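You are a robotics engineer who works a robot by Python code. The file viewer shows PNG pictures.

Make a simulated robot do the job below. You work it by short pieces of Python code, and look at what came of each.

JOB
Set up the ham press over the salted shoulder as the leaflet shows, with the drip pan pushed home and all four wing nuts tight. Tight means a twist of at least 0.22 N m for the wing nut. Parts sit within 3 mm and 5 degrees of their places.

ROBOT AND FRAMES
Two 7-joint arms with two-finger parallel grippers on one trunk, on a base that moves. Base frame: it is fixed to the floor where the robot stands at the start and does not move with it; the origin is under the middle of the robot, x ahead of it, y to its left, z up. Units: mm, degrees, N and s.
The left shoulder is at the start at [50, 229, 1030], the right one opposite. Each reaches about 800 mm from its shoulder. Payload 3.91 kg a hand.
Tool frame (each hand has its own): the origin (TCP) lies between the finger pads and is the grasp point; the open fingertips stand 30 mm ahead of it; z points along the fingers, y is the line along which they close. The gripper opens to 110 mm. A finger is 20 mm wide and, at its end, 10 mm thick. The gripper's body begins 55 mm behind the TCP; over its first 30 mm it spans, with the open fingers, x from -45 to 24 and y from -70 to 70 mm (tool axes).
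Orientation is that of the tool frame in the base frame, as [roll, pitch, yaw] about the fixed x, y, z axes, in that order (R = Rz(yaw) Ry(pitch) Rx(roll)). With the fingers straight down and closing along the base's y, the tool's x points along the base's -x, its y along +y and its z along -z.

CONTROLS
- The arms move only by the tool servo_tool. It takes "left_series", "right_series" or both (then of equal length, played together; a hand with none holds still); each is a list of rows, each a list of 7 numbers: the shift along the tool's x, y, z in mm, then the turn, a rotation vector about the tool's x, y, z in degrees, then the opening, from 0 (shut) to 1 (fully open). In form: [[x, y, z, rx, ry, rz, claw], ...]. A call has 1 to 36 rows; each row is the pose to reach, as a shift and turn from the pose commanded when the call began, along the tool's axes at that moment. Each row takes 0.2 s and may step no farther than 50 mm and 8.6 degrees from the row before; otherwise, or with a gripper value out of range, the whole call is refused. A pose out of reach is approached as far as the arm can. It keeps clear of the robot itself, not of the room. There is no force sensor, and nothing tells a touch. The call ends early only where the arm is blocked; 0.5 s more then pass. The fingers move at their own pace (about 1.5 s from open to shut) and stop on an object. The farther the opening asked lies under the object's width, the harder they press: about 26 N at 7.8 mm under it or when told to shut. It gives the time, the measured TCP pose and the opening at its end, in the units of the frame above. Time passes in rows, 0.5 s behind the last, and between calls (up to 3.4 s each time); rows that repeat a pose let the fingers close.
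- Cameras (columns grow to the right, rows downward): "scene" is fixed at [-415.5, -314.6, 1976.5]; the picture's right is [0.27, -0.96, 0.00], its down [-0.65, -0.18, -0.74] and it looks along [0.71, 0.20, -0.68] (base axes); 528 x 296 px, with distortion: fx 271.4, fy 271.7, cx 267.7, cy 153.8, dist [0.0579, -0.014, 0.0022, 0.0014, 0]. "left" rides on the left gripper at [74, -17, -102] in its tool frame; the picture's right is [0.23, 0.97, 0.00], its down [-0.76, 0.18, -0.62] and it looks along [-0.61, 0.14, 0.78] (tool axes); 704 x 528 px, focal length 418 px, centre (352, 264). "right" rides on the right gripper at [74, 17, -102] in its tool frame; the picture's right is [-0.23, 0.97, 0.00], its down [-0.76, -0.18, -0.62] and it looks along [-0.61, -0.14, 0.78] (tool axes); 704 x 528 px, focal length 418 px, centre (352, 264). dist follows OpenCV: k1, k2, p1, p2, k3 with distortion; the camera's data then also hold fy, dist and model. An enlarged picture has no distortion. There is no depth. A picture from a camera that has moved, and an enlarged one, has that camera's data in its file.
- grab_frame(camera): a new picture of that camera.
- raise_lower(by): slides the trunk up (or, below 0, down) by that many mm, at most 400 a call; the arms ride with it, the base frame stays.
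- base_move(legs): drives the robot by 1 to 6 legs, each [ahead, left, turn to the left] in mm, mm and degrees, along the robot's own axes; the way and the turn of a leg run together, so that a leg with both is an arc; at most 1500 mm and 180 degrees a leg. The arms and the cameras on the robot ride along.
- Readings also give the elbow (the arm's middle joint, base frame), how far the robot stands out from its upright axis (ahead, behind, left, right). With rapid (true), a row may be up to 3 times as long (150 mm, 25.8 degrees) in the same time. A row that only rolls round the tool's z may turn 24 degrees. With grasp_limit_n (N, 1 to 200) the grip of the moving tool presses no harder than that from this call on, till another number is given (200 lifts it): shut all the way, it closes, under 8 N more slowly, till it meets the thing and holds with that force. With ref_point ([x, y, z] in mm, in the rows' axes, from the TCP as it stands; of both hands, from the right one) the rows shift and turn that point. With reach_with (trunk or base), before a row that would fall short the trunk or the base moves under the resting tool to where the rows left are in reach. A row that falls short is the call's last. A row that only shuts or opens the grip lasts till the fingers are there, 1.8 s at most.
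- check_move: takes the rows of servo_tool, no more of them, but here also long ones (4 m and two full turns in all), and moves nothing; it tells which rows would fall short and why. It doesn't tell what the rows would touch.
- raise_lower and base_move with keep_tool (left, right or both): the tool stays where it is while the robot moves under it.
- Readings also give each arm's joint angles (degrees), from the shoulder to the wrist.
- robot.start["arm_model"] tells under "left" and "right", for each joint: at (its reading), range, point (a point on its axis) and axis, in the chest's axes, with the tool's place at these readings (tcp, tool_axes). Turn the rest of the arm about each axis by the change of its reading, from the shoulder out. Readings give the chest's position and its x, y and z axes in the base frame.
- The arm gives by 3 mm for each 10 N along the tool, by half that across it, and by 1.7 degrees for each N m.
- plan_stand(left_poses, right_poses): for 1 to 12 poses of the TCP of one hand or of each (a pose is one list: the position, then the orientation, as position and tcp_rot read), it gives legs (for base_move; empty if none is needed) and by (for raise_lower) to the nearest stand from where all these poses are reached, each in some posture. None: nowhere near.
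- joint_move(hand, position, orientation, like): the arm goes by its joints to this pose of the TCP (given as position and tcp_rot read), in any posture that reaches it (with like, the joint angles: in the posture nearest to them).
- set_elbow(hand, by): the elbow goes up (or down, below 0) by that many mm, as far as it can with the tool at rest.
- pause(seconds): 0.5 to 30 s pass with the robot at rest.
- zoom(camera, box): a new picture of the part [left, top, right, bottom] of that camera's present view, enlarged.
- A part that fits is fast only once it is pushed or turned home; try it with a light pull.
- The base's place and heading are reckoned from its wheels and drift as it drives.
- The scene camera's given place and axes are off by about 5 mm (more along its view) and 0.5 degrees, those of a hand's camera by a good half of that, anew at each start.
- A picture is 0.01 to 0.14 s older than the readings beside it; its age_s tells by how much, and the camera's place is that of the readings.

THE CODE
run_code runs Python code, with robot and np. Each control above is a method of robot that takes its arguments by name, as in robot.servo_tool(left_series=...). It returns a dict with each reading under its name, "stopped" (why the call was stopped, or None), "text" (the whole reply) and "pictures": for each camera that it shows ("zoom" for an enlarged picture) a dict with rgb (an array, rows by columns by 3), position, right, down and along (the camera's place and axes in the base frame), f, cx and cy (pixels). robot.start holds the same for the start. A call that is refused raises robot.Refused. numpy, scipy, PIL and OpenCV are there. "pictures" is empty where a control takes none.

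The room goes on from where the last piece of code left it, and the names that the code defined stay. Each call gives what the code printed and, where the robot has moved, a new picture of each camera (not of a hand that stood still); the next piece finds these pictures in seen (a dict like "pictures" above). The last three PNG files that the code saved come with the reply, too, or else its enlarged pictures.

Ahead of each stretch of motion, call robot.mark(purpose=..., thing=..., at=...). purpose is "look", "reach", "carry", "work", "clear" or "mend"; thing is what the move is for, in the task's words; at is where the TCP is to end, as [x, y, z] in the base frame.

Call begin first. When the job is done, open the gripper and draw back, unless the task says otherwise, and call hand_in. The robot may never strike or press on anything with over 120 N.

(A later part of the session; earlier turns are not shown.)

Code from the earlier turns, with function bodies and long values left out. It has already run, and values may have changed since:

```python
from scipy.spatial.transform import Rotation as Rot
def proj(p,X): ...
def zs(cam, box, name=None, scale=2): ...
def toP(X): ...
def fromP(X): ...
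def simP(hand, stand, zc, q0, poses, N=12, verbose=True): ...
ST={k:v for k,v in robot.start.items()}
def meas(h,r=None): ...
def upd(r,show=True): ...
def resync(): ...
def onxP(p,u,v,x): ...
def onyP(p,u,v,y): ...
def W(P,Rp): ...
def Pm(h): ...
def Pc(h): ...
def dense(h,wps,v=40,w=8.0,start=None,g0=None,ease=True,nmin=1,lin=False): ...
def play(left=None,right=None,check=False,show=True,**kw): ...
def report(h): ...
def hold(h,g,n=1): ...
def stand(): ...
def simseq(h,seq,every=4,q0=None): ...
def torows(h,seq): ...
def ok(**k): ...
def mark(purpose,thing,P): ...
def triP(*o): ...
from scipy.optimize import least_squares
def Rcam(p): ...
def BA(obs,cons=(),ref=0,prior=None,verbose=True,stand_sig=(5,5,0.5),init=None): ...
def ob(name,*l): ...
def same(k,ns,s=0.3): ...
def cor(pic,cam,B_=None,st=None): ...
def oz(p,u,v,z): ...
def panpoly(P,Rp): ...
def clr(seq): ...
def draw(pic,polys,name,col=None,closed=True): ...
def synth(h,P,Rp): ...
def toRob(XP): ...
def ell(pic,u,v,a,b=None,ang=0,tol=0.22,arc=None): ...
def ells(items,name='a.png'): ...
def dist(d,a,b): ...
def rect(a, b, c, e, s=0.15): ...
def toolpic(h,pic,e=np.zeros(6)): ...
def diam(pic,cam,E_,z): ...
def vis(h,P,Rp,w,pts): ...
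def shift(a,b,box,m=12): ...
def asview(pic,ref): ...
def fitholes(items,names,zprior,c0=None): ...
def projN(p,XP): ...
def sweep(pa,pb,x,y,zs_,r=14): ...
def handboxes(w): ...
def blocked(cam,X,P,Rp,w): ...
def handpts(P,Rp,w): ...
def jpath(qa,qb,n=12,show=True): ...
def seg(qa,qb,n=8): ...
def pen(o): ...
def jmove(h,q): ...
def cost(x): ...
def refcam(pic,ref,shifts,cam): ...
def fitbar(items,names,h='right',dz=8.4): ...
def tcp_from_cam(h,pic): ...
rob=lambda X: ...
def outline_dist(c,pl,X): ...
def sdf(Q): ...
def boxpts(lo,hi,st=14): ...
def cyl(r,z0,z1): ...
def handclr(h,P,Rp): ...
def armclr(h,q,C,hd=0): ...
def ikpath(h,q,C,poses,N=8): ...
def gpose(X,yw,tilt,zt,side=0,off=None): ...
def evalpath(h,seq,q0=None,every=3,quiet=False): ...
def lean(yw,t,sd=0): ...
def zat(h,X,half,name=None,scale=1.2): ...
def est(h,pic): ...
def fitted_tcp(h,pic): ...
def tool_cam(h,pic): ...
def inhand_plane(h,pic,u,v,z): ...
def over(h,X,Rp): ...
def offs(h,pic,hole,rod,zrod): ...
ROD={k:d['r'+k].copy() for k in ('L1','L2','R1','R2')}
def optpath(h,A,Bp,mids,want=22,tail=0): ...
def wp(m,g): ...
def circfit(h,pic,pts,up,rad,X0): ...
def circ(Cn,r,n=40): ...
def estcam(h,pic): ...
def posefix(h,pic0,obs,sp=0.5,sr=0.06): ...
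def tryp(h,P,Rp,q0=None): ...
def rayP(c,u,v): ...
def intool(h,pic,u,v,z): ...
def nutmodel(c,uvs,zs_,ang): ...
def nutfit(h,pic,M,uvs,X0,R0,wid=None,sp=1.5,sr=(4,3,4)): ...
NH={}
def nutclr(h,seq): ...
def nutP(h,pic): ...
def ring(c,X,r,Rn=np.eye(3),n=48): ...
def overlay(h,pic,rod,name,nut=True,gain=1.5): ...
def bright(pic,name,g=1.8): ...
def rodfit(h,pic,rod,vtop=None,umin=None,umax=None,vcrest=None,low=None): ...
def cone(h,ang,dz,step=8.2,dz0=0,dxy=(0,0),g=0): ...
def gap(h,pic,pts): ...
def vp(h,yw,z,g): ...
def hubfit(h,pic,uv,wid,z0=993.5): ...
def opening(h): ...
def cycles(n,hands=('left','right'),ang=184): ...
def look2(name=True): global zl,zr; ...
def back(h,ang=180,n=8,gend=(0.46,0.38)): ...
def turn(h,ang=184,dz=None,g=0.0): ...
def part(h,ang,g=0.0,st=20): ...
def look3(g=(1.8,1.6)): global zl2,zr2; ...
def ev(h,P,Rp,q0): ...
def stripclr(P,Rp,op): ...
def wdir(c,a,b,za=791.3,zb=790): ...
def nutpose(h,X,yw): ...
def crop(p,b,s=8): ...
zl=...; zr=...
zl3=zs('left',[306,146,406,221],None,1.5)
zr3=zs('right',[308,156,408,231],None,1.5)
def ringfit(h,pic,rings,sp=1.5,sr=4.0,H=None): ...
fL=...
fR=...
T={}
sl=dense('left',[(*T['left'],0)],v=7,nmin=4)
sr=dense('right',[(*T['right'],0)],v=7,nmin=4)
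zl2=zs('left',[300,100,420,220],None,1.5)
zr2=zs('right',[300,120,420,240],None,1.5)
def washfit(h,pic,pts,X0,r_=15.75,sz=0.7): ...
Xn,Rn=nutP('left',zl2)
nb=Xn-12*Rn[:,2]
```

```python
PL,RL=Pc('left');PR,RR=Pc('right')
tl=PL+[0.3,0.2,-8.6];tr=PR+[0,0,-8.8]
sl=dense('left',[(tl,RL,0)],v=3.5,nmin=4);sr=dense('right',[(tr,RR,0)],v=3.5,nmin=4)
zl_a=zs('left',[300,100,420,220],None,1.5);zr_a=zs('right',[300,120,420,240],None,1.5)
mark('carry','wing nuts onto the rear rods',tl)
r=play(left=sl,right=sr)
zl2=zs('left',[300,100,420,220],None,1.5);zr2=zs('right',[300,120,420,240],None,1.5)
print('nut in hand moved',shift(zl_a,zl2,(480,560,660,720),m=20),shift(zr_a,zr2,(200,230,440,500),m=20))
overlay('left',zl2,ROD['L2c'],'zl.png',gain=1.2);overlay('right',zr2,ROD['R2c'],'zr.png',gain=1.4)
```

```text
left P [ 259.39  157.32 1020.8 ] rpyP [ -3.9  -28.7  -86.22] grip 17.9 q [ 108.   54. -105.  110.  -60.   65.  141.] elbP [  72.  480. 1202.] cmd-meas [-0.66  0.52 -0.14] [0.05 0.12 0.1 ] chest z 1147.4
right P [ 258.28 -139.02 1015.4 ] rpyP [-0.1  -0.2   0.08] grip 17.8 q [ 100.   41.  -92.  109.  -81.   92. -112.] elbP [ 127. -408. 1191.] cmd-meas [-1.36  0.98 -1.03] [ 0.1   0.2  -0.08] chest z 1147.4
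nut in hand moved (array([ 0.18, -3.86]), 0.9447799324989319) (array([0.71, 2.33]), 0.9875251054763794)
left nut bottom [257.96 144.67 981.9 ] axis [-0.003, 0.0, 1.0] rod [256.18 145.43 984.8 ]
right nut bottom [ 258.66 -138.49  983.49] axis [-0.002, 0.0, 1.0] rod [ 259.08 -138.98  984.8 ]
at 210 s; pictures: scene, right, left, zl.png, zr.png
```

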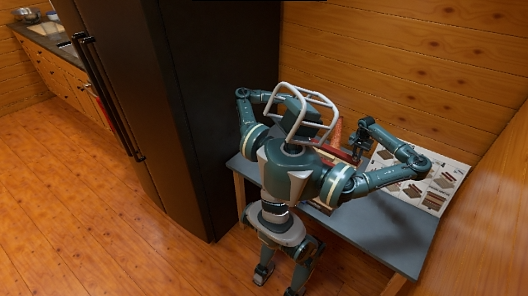

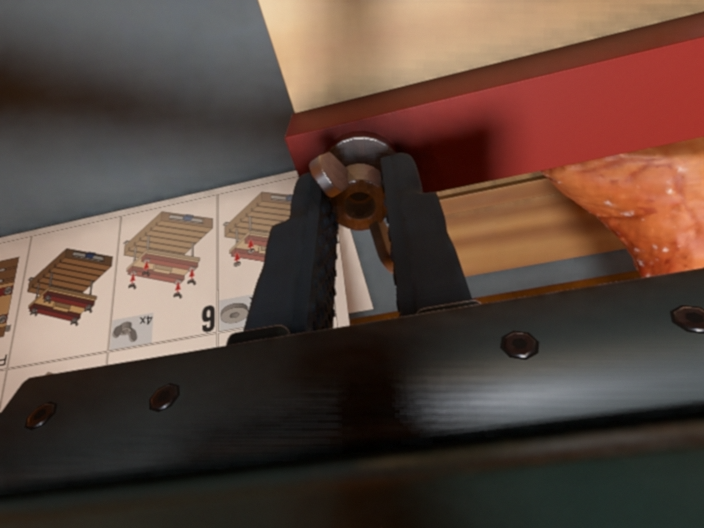

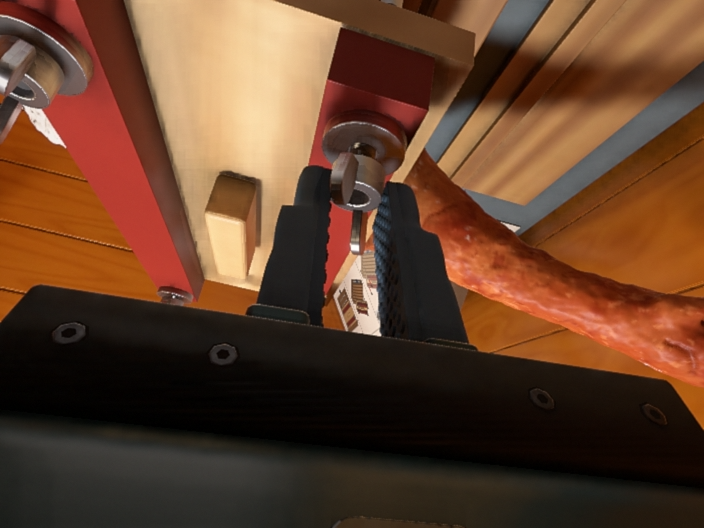

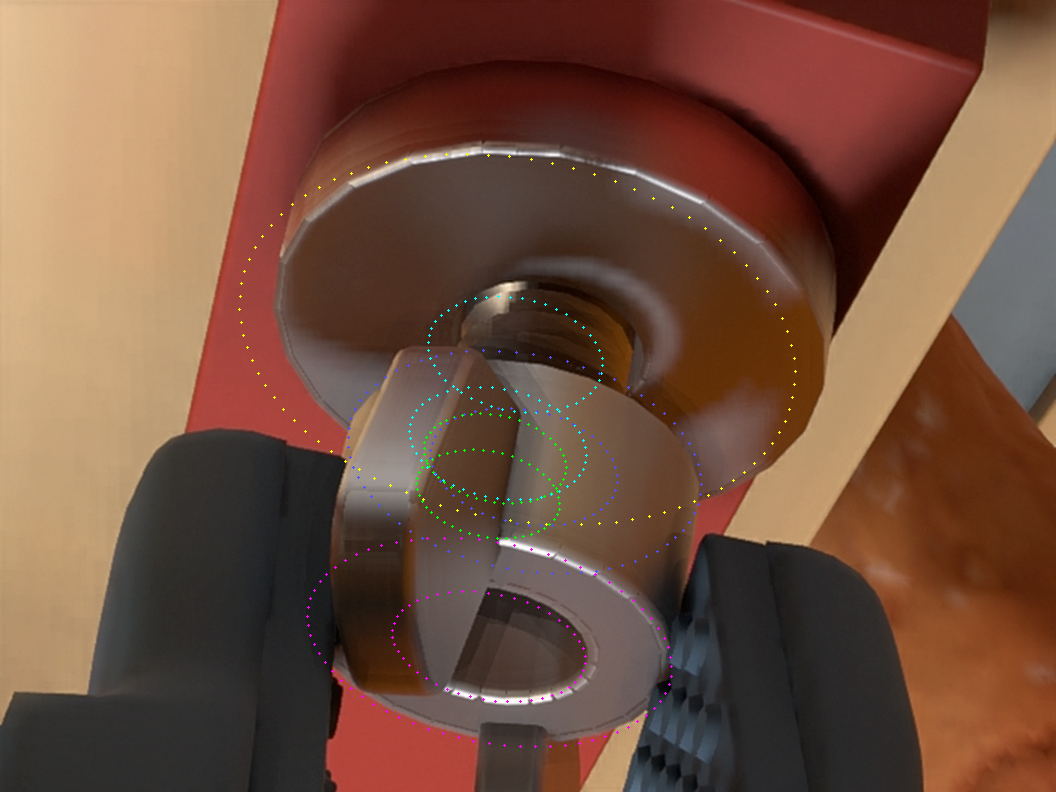

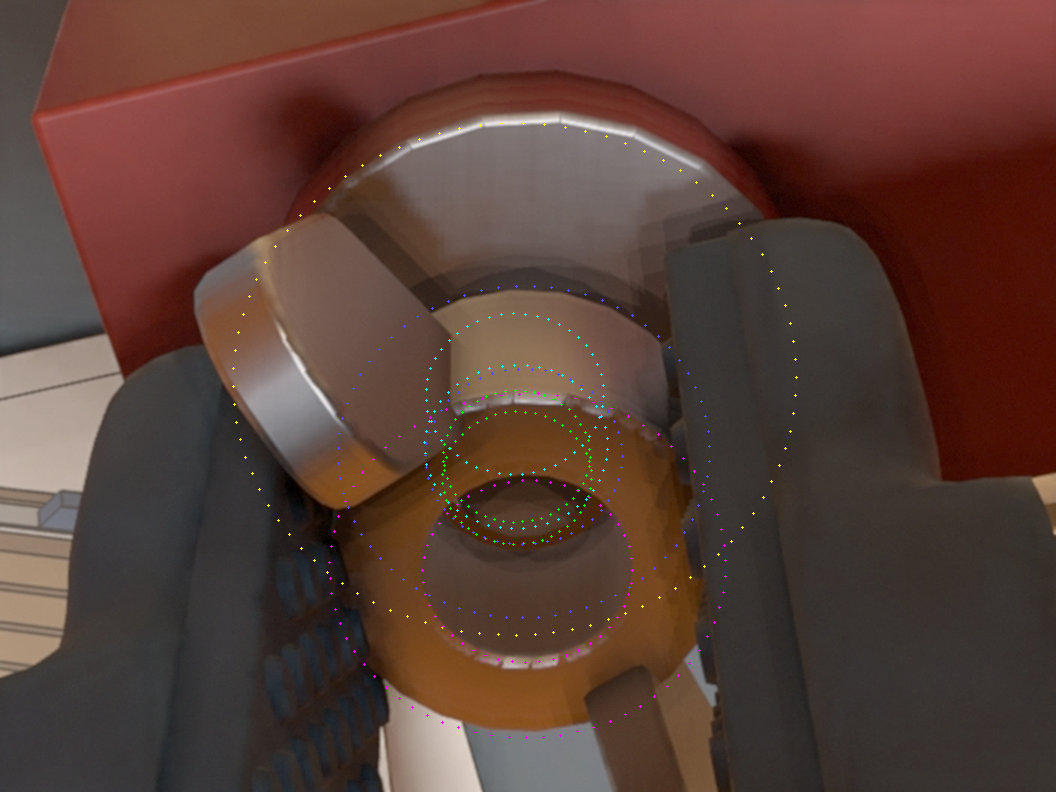

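```python
sl=cone('left',-176,-0.8,step=8.4,dz0=-0.5,dxy=(-0.4,0.3));sr=cone('right',-178,-0.75,step=8.5,dz0=-0.5,dxy=(0.5,-0.3))
evalpath('left',sl,every=4)
if ok(left=sl,right=sr):
    mark('work','wing nuts on the rear rods',toP(sl[-1][0]))
    r=play(left=sl,right=sr)
    zl2=zs('left',[300,100,420,220],None,1.5);zr2=zs('right',[300,120,420,240],None,1.5)
    overlay('left',zl2,ROD['L2c'],'zl.png',gain=1.4);overlay('right',zr2,ROD['R2c'],'zr.png',gain=1.4)
```

```text
3 [ 264.  156. 1020.] [ 104.   47. -102.   98.  -53.   78.  114.] err 0/0 elb [ 101.  453. 1197.] hand 88 arm 64
7 [ 269.  151. 1020.] [101.  36. -99.  86. -53.  95.  84.] err 0/0 elb [ 139.  406. 1195.] hand 87 arm 111
11 [ 270.  144. 1020.] [100.  26. -99.  80. -59. 107.  56.] err 0/0 elb [ 164.  360. 1196.] hand 88 arm 150
15 [ 267.  137. 1020.] [101.  21. -99.  83. -68. 113.  30.] err 0/0 elb [ 174.  330. 1201.] hand 80 arm 161
19 [ 260.  133. 1019.] [103.  19. -99.  93. -79. 114.   5.] err 0/0 elb [ 174.  323. 1210.] hand 83 arm 162
21 [ 257.  133. 1019.] [104.  20. -99.  99. -85. 112.  -7.] err 0/0 elb [ 172.  328. 1214.] hand 70 arm 158
left 22 rows; min hand 70 arm 39 maxerr 0.0/0.0 elbow |y| 478
22 rows: every row is in reach
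left P [ 255.95  133.04 1019.1 ] rpyP [ -3.9  -28.9   97.78] grip 17.9 q [ 116.   17. -114.  100.  -75.  100.   -9.] elbP [ 158.  310. 1277.] cmd-meas [ 0.78 -0.37  0.26] [-0.24 -0.15  0.1 ] chest z 1147.4
right P [ 260.23 -139.29 1014.8 ] rpyP [   0.2     0.2  -178.32] grip 17.4 q [ 108.   40. -102.  109.  -77.   86.   65.] elbP [ 125. -404. 1222.] cmd-meas [-0.13  1.33 -1.68] [0.19 0.21 0.32] chest z 1147.4
left nut bottom [256.3  145.42 980.8 ] axis [0.001, -0.001, 1.0] rod [256.18 145.43 984.8 ]
right nut bottom [ 259.37 -138.05  983.79] axis [-0.003, 0.002, 1.0] rod [ 259.08 -138.98  984.8 ]
at 214 s; pictures: scene, right, left, zl.png, zr.png
```

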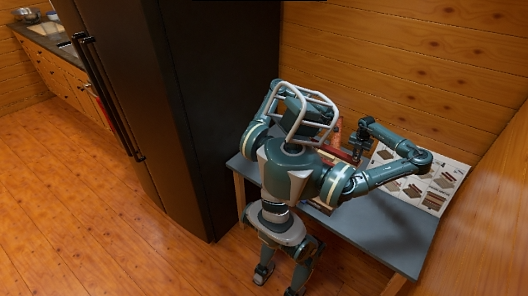

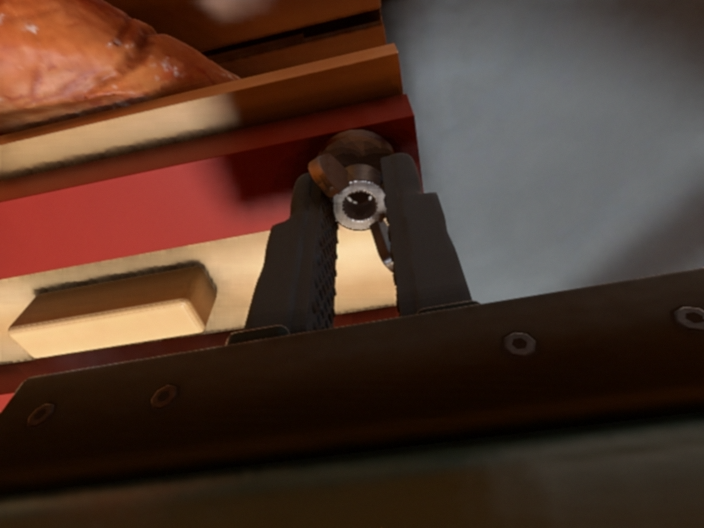

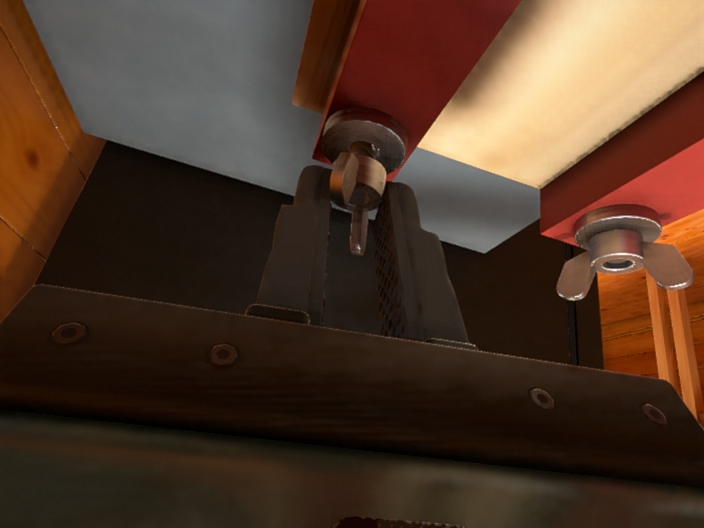

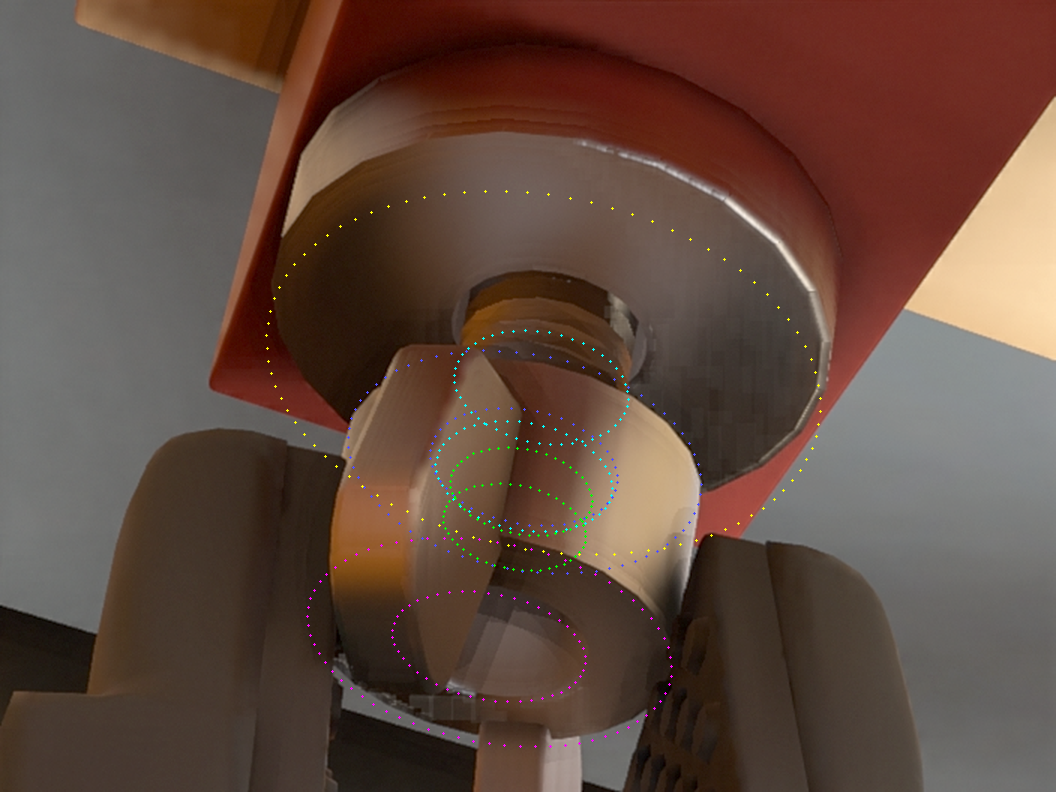

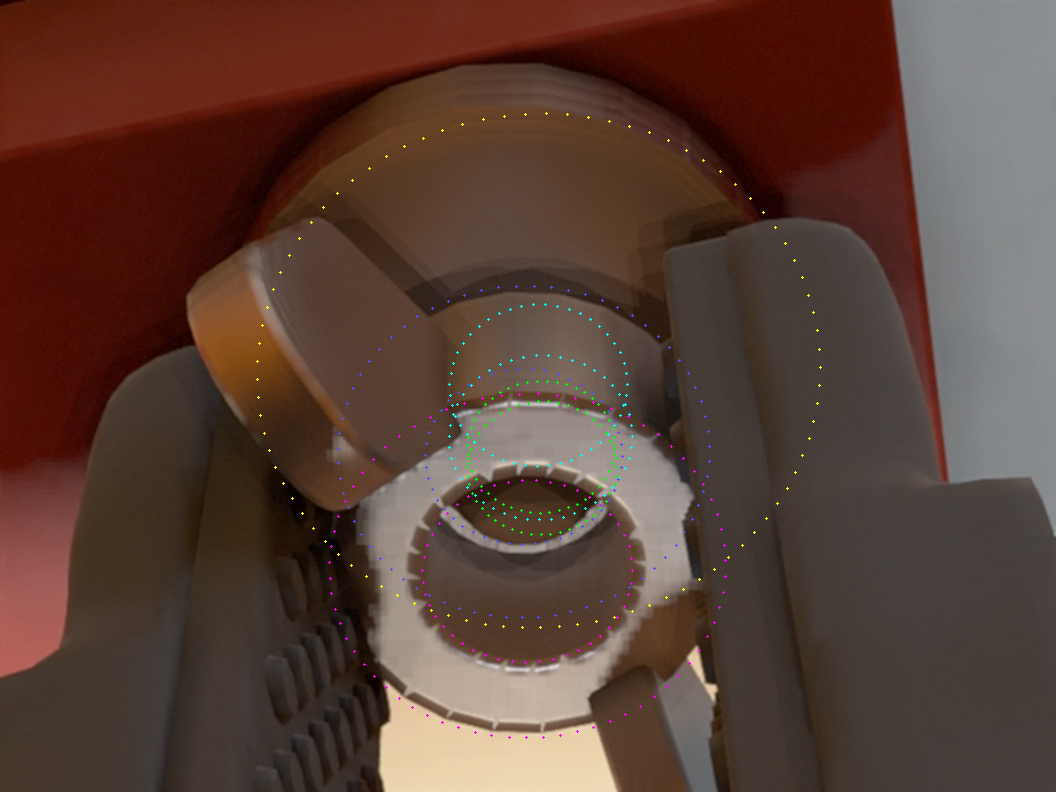

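```python
zl_b,zr_b=zl2,zr2
PL,RL=Pc('left');PR,RR=Pc('right')
mark('work','wing nuts on the rear rods',PL+[0,0,3.5])
r=play(left=dense('left',[(PL+[0,0,3.2],RL,0)],v=3,nmin=2),right=dense('right',[(PR+[0,0,3.6],RR,0)],v=3,nmin=2))
zl2=zs('left',[300,100,420,220],None,1.5);zr2=zs('right',[300,120,420,240],None,1.5)
print('L washer',shift(zl_b,zl2,(560,60,820,260),m=35),'nut',shift(zl_b,zl2,(340,350,700,700),m=20))
print('R washer',shift(zr_b,zr2,(380,40,720,160),m=35),'nut',shift(zr_b,zr2,(400,400,660,700),m=20))
zf=zs('left',[540,185,704,308],None,1.4);bright(zf,'zf.png',1.2)
```

```text
left P [ 256.04  133.08 1019.2 ] rpyP [ -3.9  -28.7   97.68] grip 17.9 q [ 116.   17. -114.  100.  -75.  100.   -9.] elbP [ 160.  313. 1274.] cmd-meas [ 0.68 -0.41  3.36] [-0.04 -0.12  0.2 ] chest z 1146.6
right P [ 260.23 -139.29 1014.8 ] rpyP [   0.2     0.2  -178.32] grip 17.4 q [ 108.   40. -102.  109.  -77.   86.   65.] elbP [ 120. -404. 1222.] cmd-meas [-0.13  1.33  1.92] [0.19 0.21 0.32] chest z 1146.6
L washer (array([ 0.33, -0.3 ]), 0.9915211796760559) nut (array([-0.16, -0.19]), 0.9976541996002197)
R washer (array([-0.29, -0.25]), 0.9964116215705872) nut (array([-0.1 ,  0.03]), 0.9976914525032043)
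at 215 s; pictures: scene, zf.png
```

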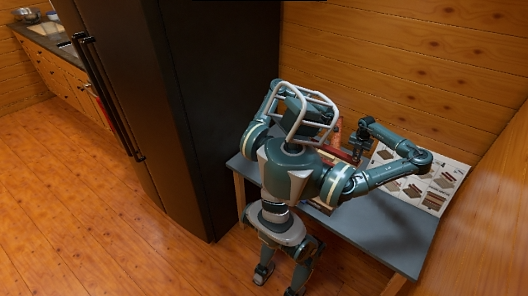

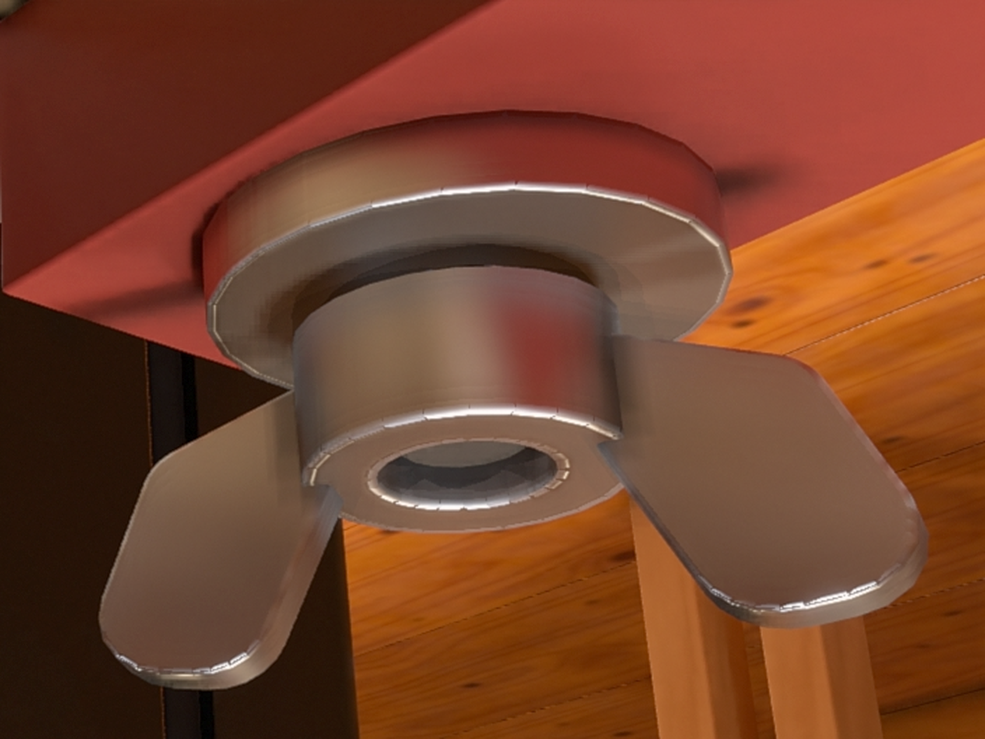

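```python
zf2=zs('left',[570,195,670,270],None,1.5);bright(zf2,'zf.png',1.5)
print(zf['f'],zf2['f'])
```

```text
2509.64 4409.700000000001
at 215 s; pictures: zf.png
```

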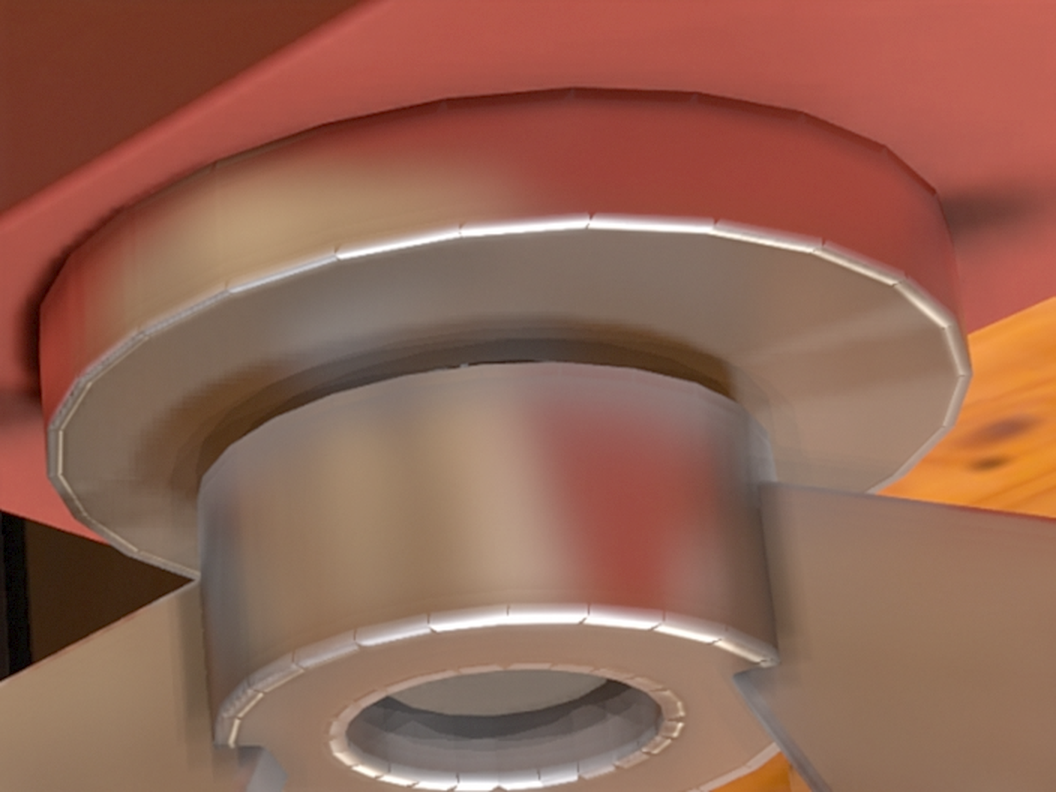

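```python
def cfit(c,rings,X0,free=(0,1,2),sp=3.0,Rn=np.eye(3)):
    def rs(e):
        X=X0+e;o=[]
        for (r_,z_),pts in rings:
            U=ring(c,X+Rn@[0,0,z_],r_,Rn,n=181)
            for p in pts:
                p=np.array(p,float);k=np.linalg.norm(U[:-1]-p,axis=1).argmin();tg=U[(k+1)%180]-U[(k-1)%180];nn=np.array([tg[1],-tg[0]])/np.linalg.norm(tg);o.append((p-U[k])@nn/2.0)
        return np.r_[o,e/sp]
    s=least_squares(rs,np.zeros(3),x_scale=0.5);return X0+s.x,np.sqrt((s.fun[:-3]**2).mean())
cf=cor(zf2,'left')
Xw,e1=cfit(cf,[((16,-0.5),[(592,213),(716,220),(822,238),(905,274),(955,320),(971,374),(460,226),(335,249),(228,282),(138,328),(76,379),(48,430),(50,478)]),((15.5,0),[(590,228),(712,234),(817,252),(895,287),(946,330),(958,375),(462,240),(338,262),(232,294),(145,337),(88,385),(63,432),(62,477)])],np.array([141.5,144,975.2]),sp=10)
Xh,e2=cfit(cf,[((10,-0.5),[(508,604),(588,603),(664,612),(726,627),(430,613),(356,628),(292,654),(246,681),(220,712),(772,650)]),((9.5,0),[(510,622),(586,622),(655,630),(716,645),(432,630),(360,645),(300,670),(258,697),(236,722)]),((5.8,0),[(330,745),(683,708),(500,664),(497,790)])],np.array([141.5,144,987.2]),sp=10)
print('washer',Xw,e1,'hub',Xh,e2,'diff',Xh-Xw)
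for nm,uv,X,r_ in (('hub bottom edge',(540,362),Xh,10),('washer bottom edge',(575,88),Xw,16)):
    for z_ in np.arange(-13,-4,0.05):
        U=ring(cf,X+[0,0,z_],r_,n=181);U=U[U[:,1]<U[:,1].mean()];v=np.interp(uv[0],*U[np.argsort(U[:,0])].T)
        if v>=uv[1]: print(nm,round(z_,2));break
print(toP(cf['position']))
```

```text
washer [140.23 143.12 972.66] 1.1938413272384059 hub [140.38 143.71 986.03] 1.1620721148197874 diff [ 0.15  0.59 13.37]
hub bottom edge -11.0
washer bottom edge -6.05
[ 282.54   20.11 1073.8 ]
at 215 s; pictures: none, as the robot has not moved
```

```python
for h in ('left','right'):
    P,Rp=Pc(h);Pm_,Rm_=Pm(h);t,Rn=NH[h];w_=Rm_@Rn[:,0]
    print(h,'cmd axis',P+Rp@t,'meas axis',Pm_+Rm_@t,'wing dir',np.degrees(np.arctan2(w_[1],w_[0]))-180)
P,Rp=Pc('left');aL=(P+Rp@NH['left'][0])[:2];P,Rp=Pc('right');aR=(P+Rp@NH['right'][0])[:2]
AX={'left':aL+[0.0,0.0],'right':aR+[-0.3,-0.2]}
ZC={'left':1017.3,'right':1015.6}
YW={'left':143.5,'right':-178.0}
S={}
S['left']=hold('left',0.3,1)+dense('left',[(np.r_[AX['left'],ZC['left']+1],lean(100,0),0.5)],v=10,w=8.2,g0=0.42,ease=False,nmin=4)+[vp('left',121,ZC['left'],0.5),vp('left',143.5,ZC['left'],0.42)]
S['right']=hold('right',0.3,1)+[vp('right',-176,ZC['right'],0.5)]
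YW['right']=-176.0;S['right']+=back('right',179)
print(AX,len(S['left']),len(S['right']))
evalpath('left',S['left'],every=1)
if ok(**S):
    mark('reach','wing nuts on the rear rods',np.r_[AX['left'],ZC['left']])
    r=play(**S);look2()
```

```text
left cmd axis [257.08 145.43 997.21] meas axis [256.39 145.86 993.86] wing dir -244.47073601933954
right cmd axis [ 258.76 -138.17  995.67] meas axis [ 258.97 -139.57  993.74] wing dir -157.24833488759003
{'left': array([257.08, 145.43]), 'right': array([ 258.46, -138.37])} 7 10
0 [ 257.  133. 1023.] [ 116.   17. -114.  100.  -75.  100.   -9.] err 0/0 elb [ 158.  312. 1274.] hand 73 arm 172
1 [ 257.  136. 1021.] [ 116.   22. -112.  102.  -74.   96.   -9.] err 0/0 elb [ 152.  338. 1269.] hand 73 arm 175
2 [ 257.  139. 1020.] [ 115.   27. -110.  105.  -74.   91.  -10.] err 0/0 elb [ 144.  364. 1263.] hand 74 arm 153
3 [ 257.  142. 1019.] [ 114.   32. -108.  107.  -74.   87.  -11.] err 0/0 elb [ 135.  389. 1253.] hand 76 arm 128
4 [ 257.  145. 1018.] [ 113.   37. -107.  109.  -73.   82.  -13.] err 0/0 elb [ 124.  413. 1242.] hand 75 arm 104
5 [ 257.  145. 1017.] [ 114.   37. -109.  109.  -73.   81.    8.] err 0/0 elb [ 122.  411. 1248.] hand 74 arm 106
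6 [ 257.  145. 1017.] [ 116.   37. -110.  109.  -72.   80.   30.] err 0/0 elb [ 121.  409. 1254.] hand 78 arm 108
left 7 rows; min hand 73 arm 104 maxerr 0.0/0.0 elbow |y| 413
10 rows: every row is in reach
left P [ 255.82  144.03 1016.9 ] rpyP [  0.1    0.1  143.38] grip 46.4 q [ 116.   37. -110.  108.  -72.   80.   30.] elbP [ 120.  410. 1251.] cmd-meas [1.26 1.4  0.4 ] [0.14 0.02 0.12] chest z 1146.1
right P [ 258.42 -138.31 1016.5 ] rpyP [0.2  0.   3.08] grip 41.3 q [ 100.   41.  -91.  109.  -81.   93. -115.] elbP [ 127. -410. 1188.] cmd-meas [ 0.05 -0.06 -0.9 ] [-0.2  -0.01 -0.08] chest z 1146.1
at 218 s; pictures: scene, right, left, zl.png, zr.png
```

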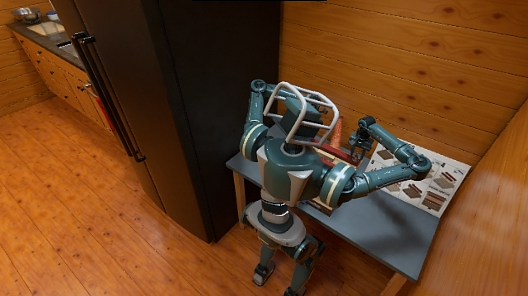

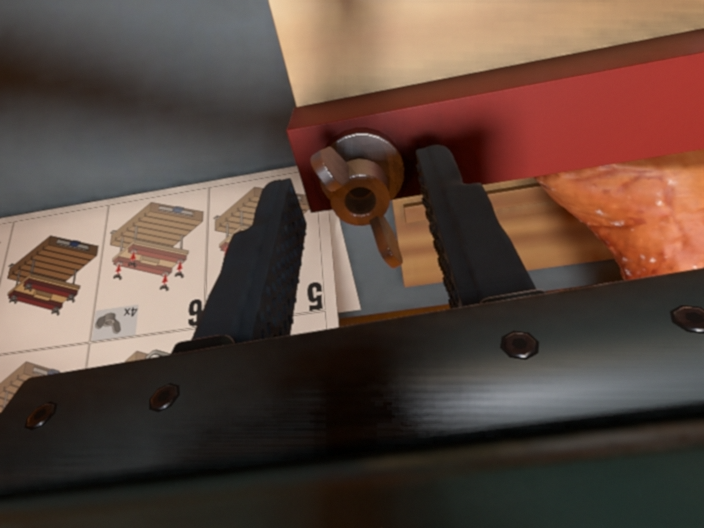

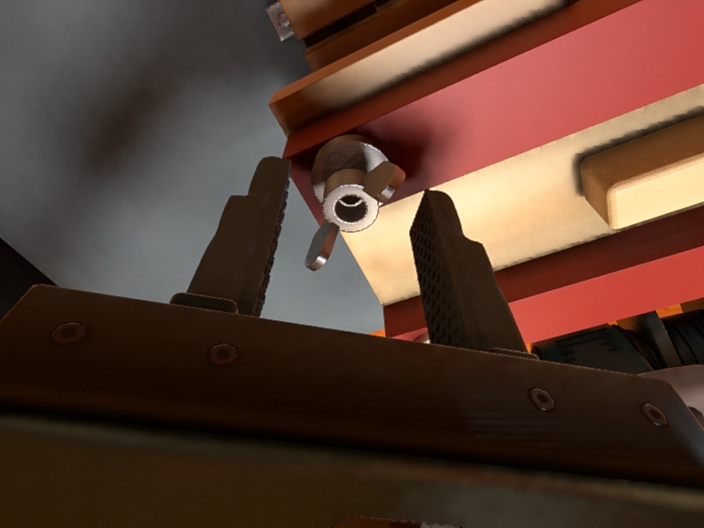

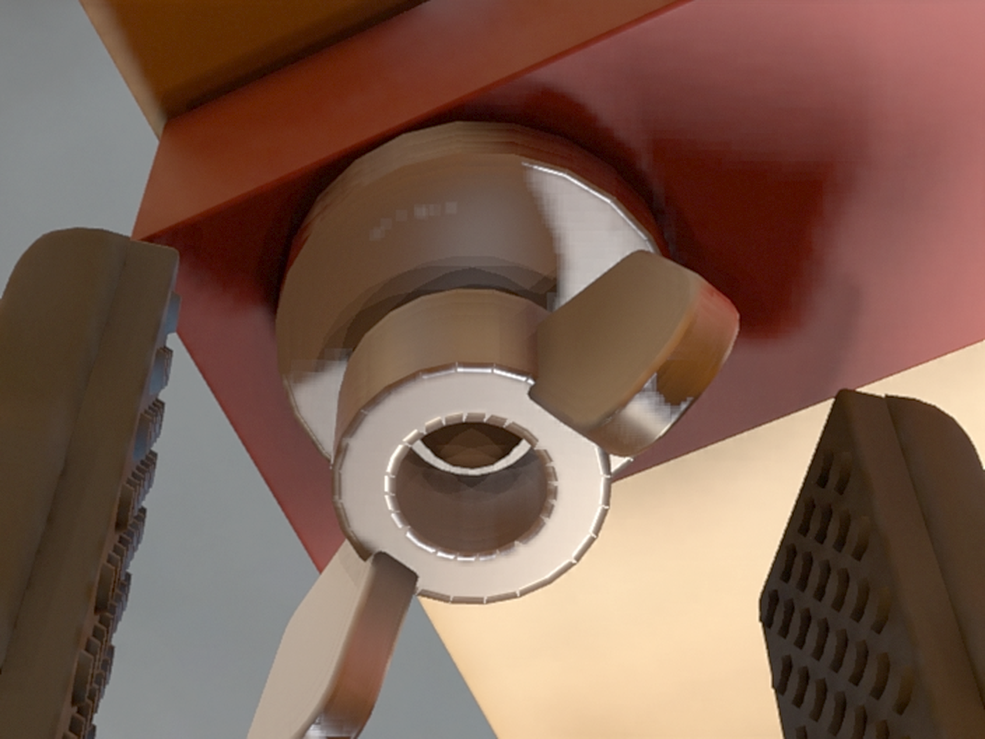

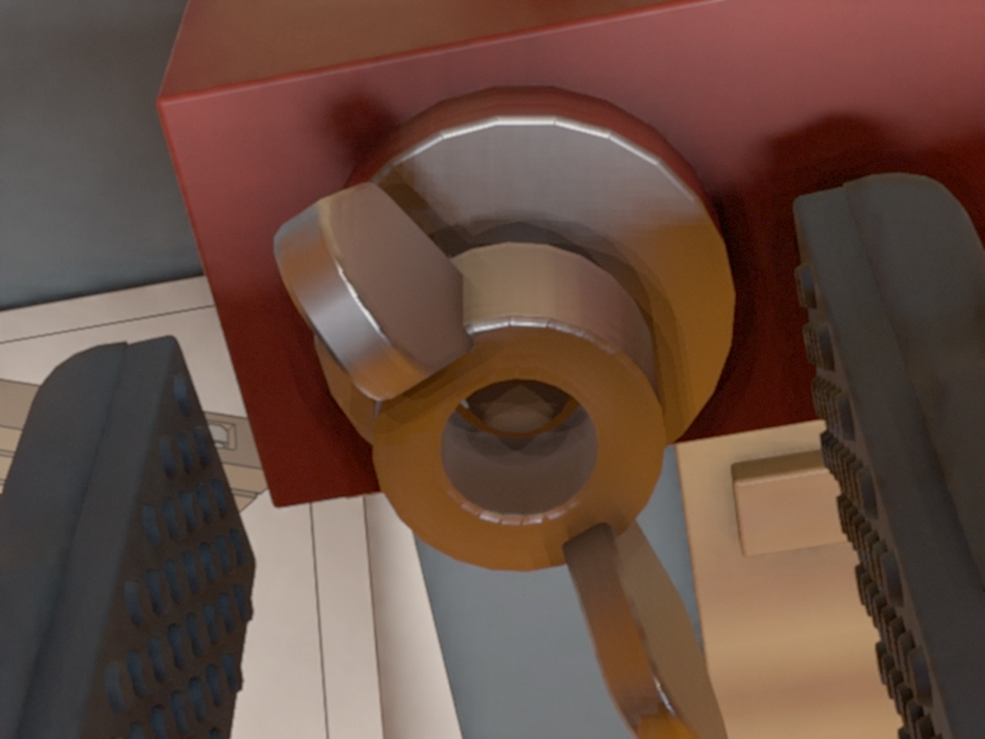

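```python
hubfit('left',zl,(472,485),280,994.3);hubfit('right',zr,(520,446),293,994.3)
def wingang(h,pic,a,b,z): 
    c=cor(pic,h);v=oz(c,*a,z)-oz(c,*b,z);return np.degrees(np.arctan2(v[1],v[0]))%180
print(wingang('left',zl,(395,562),(548,410),994.4),wingang('right',zr,(587,534),(452,360),994.4),AX,YW)
```

```text
left z 992.9 hub [255.74 144.29 992.91] in tool [-0.39 -0.96 23.46] cmd axis should be [257.34 146.41]
left z 994.3 hub [256.51 143.95 994.3 ] in tool [ 0.43 -1.15 22.07] cmd axis should be [258.11 146.07]
right z 994.1 hub [ 259.38 -139.7   994.12] in tool [-0.22  0.68 23.13] cmd axis should be [ 258.64 -137.68]
right z 994.3 hub [ 259.28 -139.69  994.3 ] in tool [-0.12  0.69 22.96] cmd axis should be [ 258.54 -137.67]
115.25065160342665 24.64670104843121 {'left': array([257.08, 145.43]), 'right': array([ 258.46, -138.37])} {'left': 143.5, 'right': 3.0}
at 218 s; pictures: none, as the robot has not moved
```

```python
AX={'left':np.array([257.5,145.9]),'right':np.array([258.55,-137.95])}
YW['left']=138.0;ZC['left']-=0.6;ZC['right']-=0.3
S={h:[vp(h,YW[h],ZC[h],0.33)]+turn(h,182)+opening(h)+back(h,182)+turn(h,182) for h in AX}
mark('work','wing nuts on the rear rods',np.r_[AX['left'],ZC['left']])
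r=play(**S)
def sane(r): return (not r['stopped']) and all(16.5<ST[h+'_grip_width']<20 and np.linalg.norm((Pc(h)[0]-Pm(h)[0])[:2])<3 for h in AX)
if sane(r):
    S={h:opening(h)+back(h,182)+turn(h,182)+opening(h)+back(h,182)+turn(h,182) for h in AX}
    mark('work','wing nuts on the rear rods',np.r_[AX['left'],ZC['left']])
    r=play(**S)
def look4():
    global zl2,zr2
    zl2=zs('left',[317,175,397,235],None,1.3);zr2=zs('right',[317,168,397,228],None,1.3)
    bright(zl2,'zl.png',1.7);bright(zr2,'zr.png',1.7)
look4();print(YW,ZC)
```

```text
left P [ 256.74  144.41 1013.3 ] rpyP [  0.     0.1  -44.22] grip 17.7 q [ 104.   39.  -96.  108.  -79.   89. -156.] elbP [ 130.  418. 1207.] cmd-meas [0.76 1.49 1.92] [-0.07 -0.07  0.22] chest z 1146.0
right P [ 259.47 -139.28 1015.4 ] rpyP [   0.1     0.2  -179.22] grip 17.7 q [ 109.   40. -102.  109.  -76.   86.   66.] elbP [ 120. -406. 1224.] cmd-meas [-0.92  1.33 -1.58] [0.1  0.2  0.22] chest z 1146.0
left P [ 255.7   144.84 1012.6 ] rpyP [ -0.1    0.2  -44.22] grip 17.7 q [ 104.   39.  -96.  108.  -79.   89. -155.] elbP [ 131.  417. 1204.] cmd-meas [1.8  1.06 1.13] [-0.07 -0.21  0.22] chest z 1146.1
right P [ 257.89 -139.4  1014.1 ] rpyP [   0.1     0.   -179.02] grip 17.6 q [ 108.   41. -101.  109.  -77.   87.   66.] elbP [ 123. -406. 1217.] cmd-meas [ 0.66  1.45 -1.77] [0.1  0.   0.02] chest z 1146.1
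{'left': -44.0, 'right': -179.0} {'left': 1013.7333333333332, 'right': 1012.3333333333334}
at 235 s; pictures: scene, right, left, zl.png, zr.png
```

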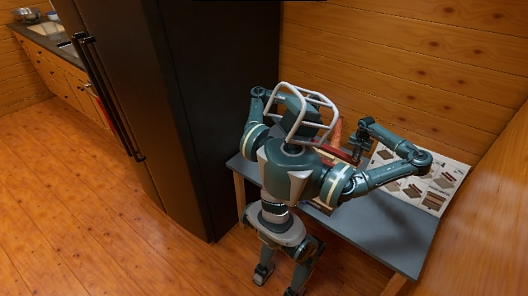

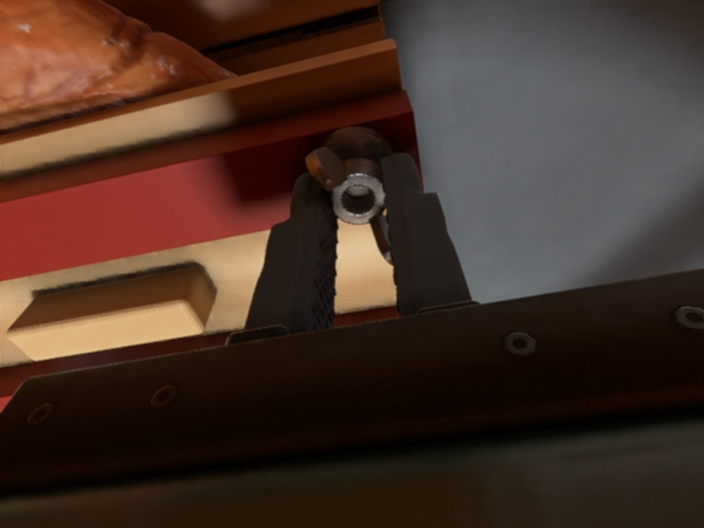

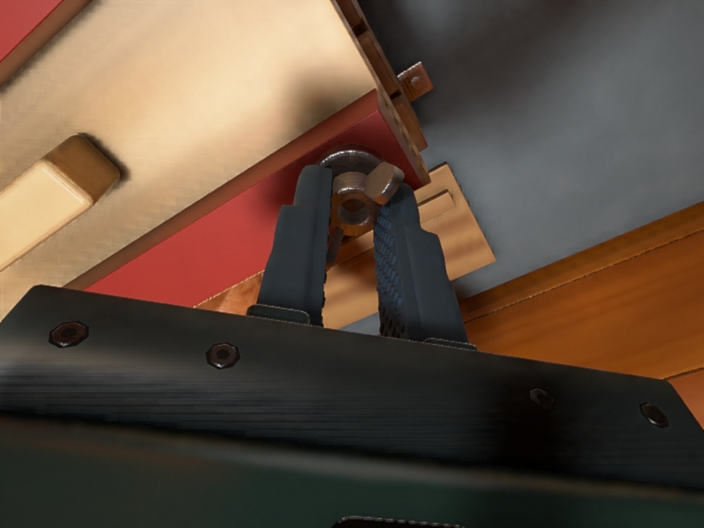

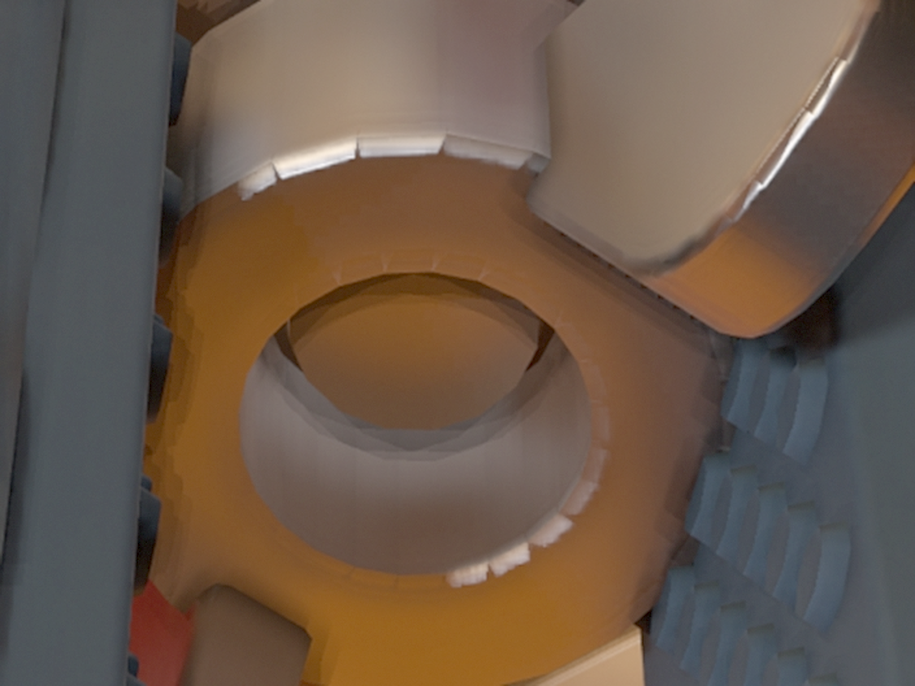

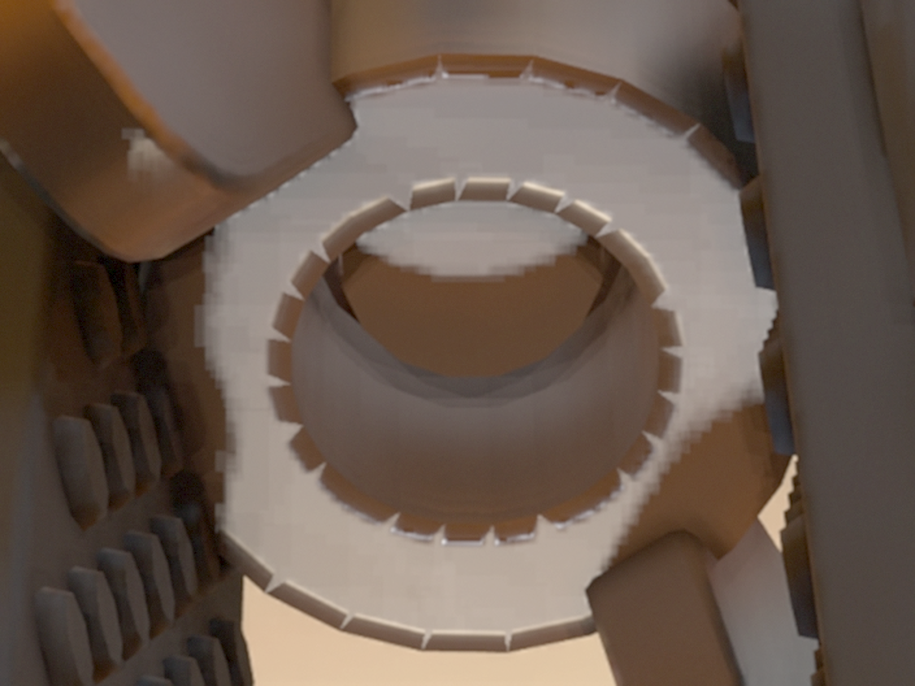

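```python
for k in range(2):
    S={h:opening(h)+back(h,182)+turn(h,182)+opening(h)+back(h,182)+turn(h,182) for h in AX}
    mark('work','wing nuts on the rear rods',np.r_[AX['left'],ZC['left']])
    r=play(**S)
    if not sane(r): break
look4();print(YW,ZC)
```

```text
left P [ 257.01  145.07 1012.2 ] rpyP [ -0.1    0.1  -44.12] grip 17.8 q [ 104.   39.  -97.  108.  -79.   89. -155.] elbP [ 132.  418. 1208.] cmd-meas [0.49 0.83 0.05] [ 0.   -0.14  0.12] chest z 1146.0
right P [ 259.08 -137.82 1012.3 ] rpyP [   0.2     0.   -179.02] grip 17.6 q [ 108.   40. -102.  109.  -77.   86.   66.] elbP [ 121. -405. 1220.] cmd-meas [-0.53 -0.13 -1.45] [0.2  0.   0.02] chest z 1146.0
left P [ 255.92  144.83 1010.4 ] rpyP [  0.    -0.1  -43.92] grip 17.8 q [ 104.   39.  -97.  109.  -79.   88. -155.] elbP [ 133.  419. 1207.] cmd-meas [1.58 1.07 0.37] [ 0.07  0.07 -0.08] chest z 1144.8
right P [ 260.21 -137.67 1011.3 ] rpyP [   0.2    -0.1  -179.32] grip 17.7 q [ 107.   40. -101.  109.  -78.   86.   66.] elbP [ 125. -405. 1214.] cmd-meas [-1.66 -0.28 -1.93] [ 0.2  -0.1   0.32] chest z 1144.8
{'left': -44.0, 'right': -179.0} {'left': 1010.7666666666665, 'right': 1009.3666666666667}
at 255 s; pictures: scene, right, zl.png, zr.png
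```

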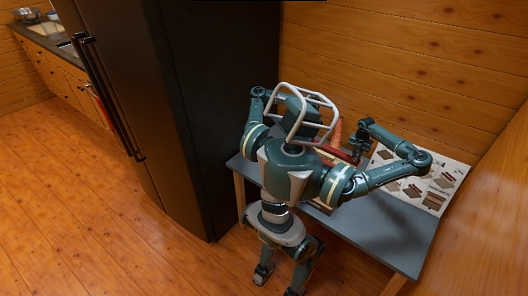

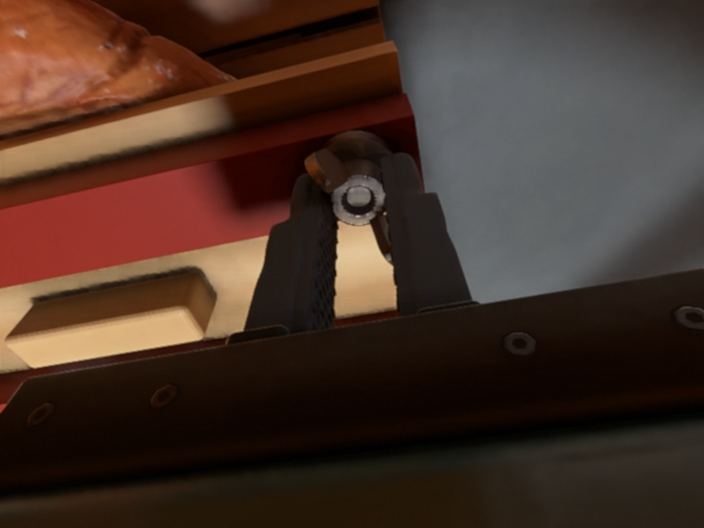

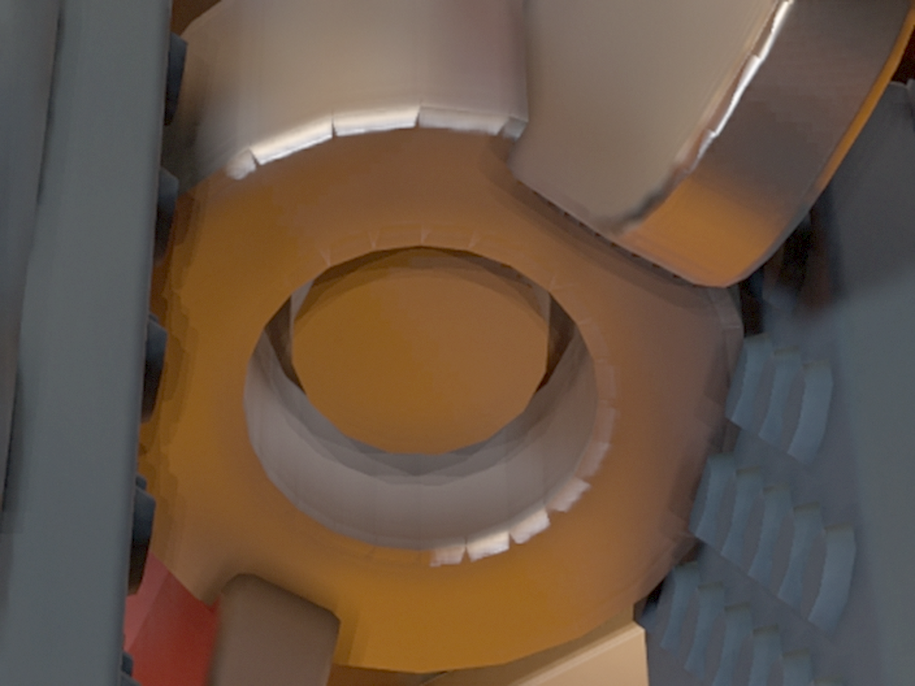

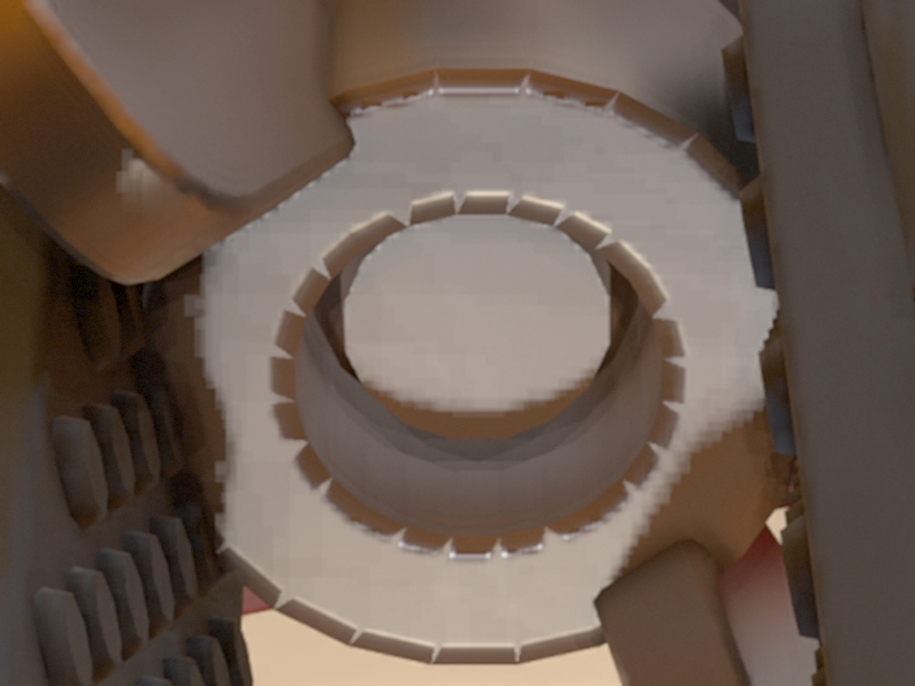

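```python
S={}
for h,b in (('left',182),('right',227)):
    S[h]=opening(h)+back(h,b,n=10)+[vp(h,YW[h],ZC[h],0.0)]+part(h,132,st=22)+part(h,18,st=18)
mark('work','wing nuts on the rear rods',np.r_[AX['left'],ZC['left']])
if ok(**S):
    r=play(**S);look3((1.5,1.5));print(YW)
```

```text
19 rows: every row is in reach
left P [ 255.36  145.14 1010.5 ] rpyP [ -0.2    0.   -12.12] grip 17.8 q [ 104.   39.  -97.  109.  -79.   88. -123.] elbP [ 131.  422. 1205.] cmd-meas [ 2.14  0.76 -0.36] [ 0.2  -0.04  0.12] chest z 1148.9
right P [ 260.06 -137.3  1011.1 ] rpyP [   0.      0.1  -102.22] grip 17.5 q [103.  41. -96. 109. -80.  89. -10.] elbP [ 125. -406. 1203.] cmd-meas [-1.51 -0.65 -2.36] [-0.1   0.02  0.22] chest z 1148.9
{'left': -12.0, 'right': -102.0}
at 261 s; pictures: scene, right, left, zl.png, zr.png
```

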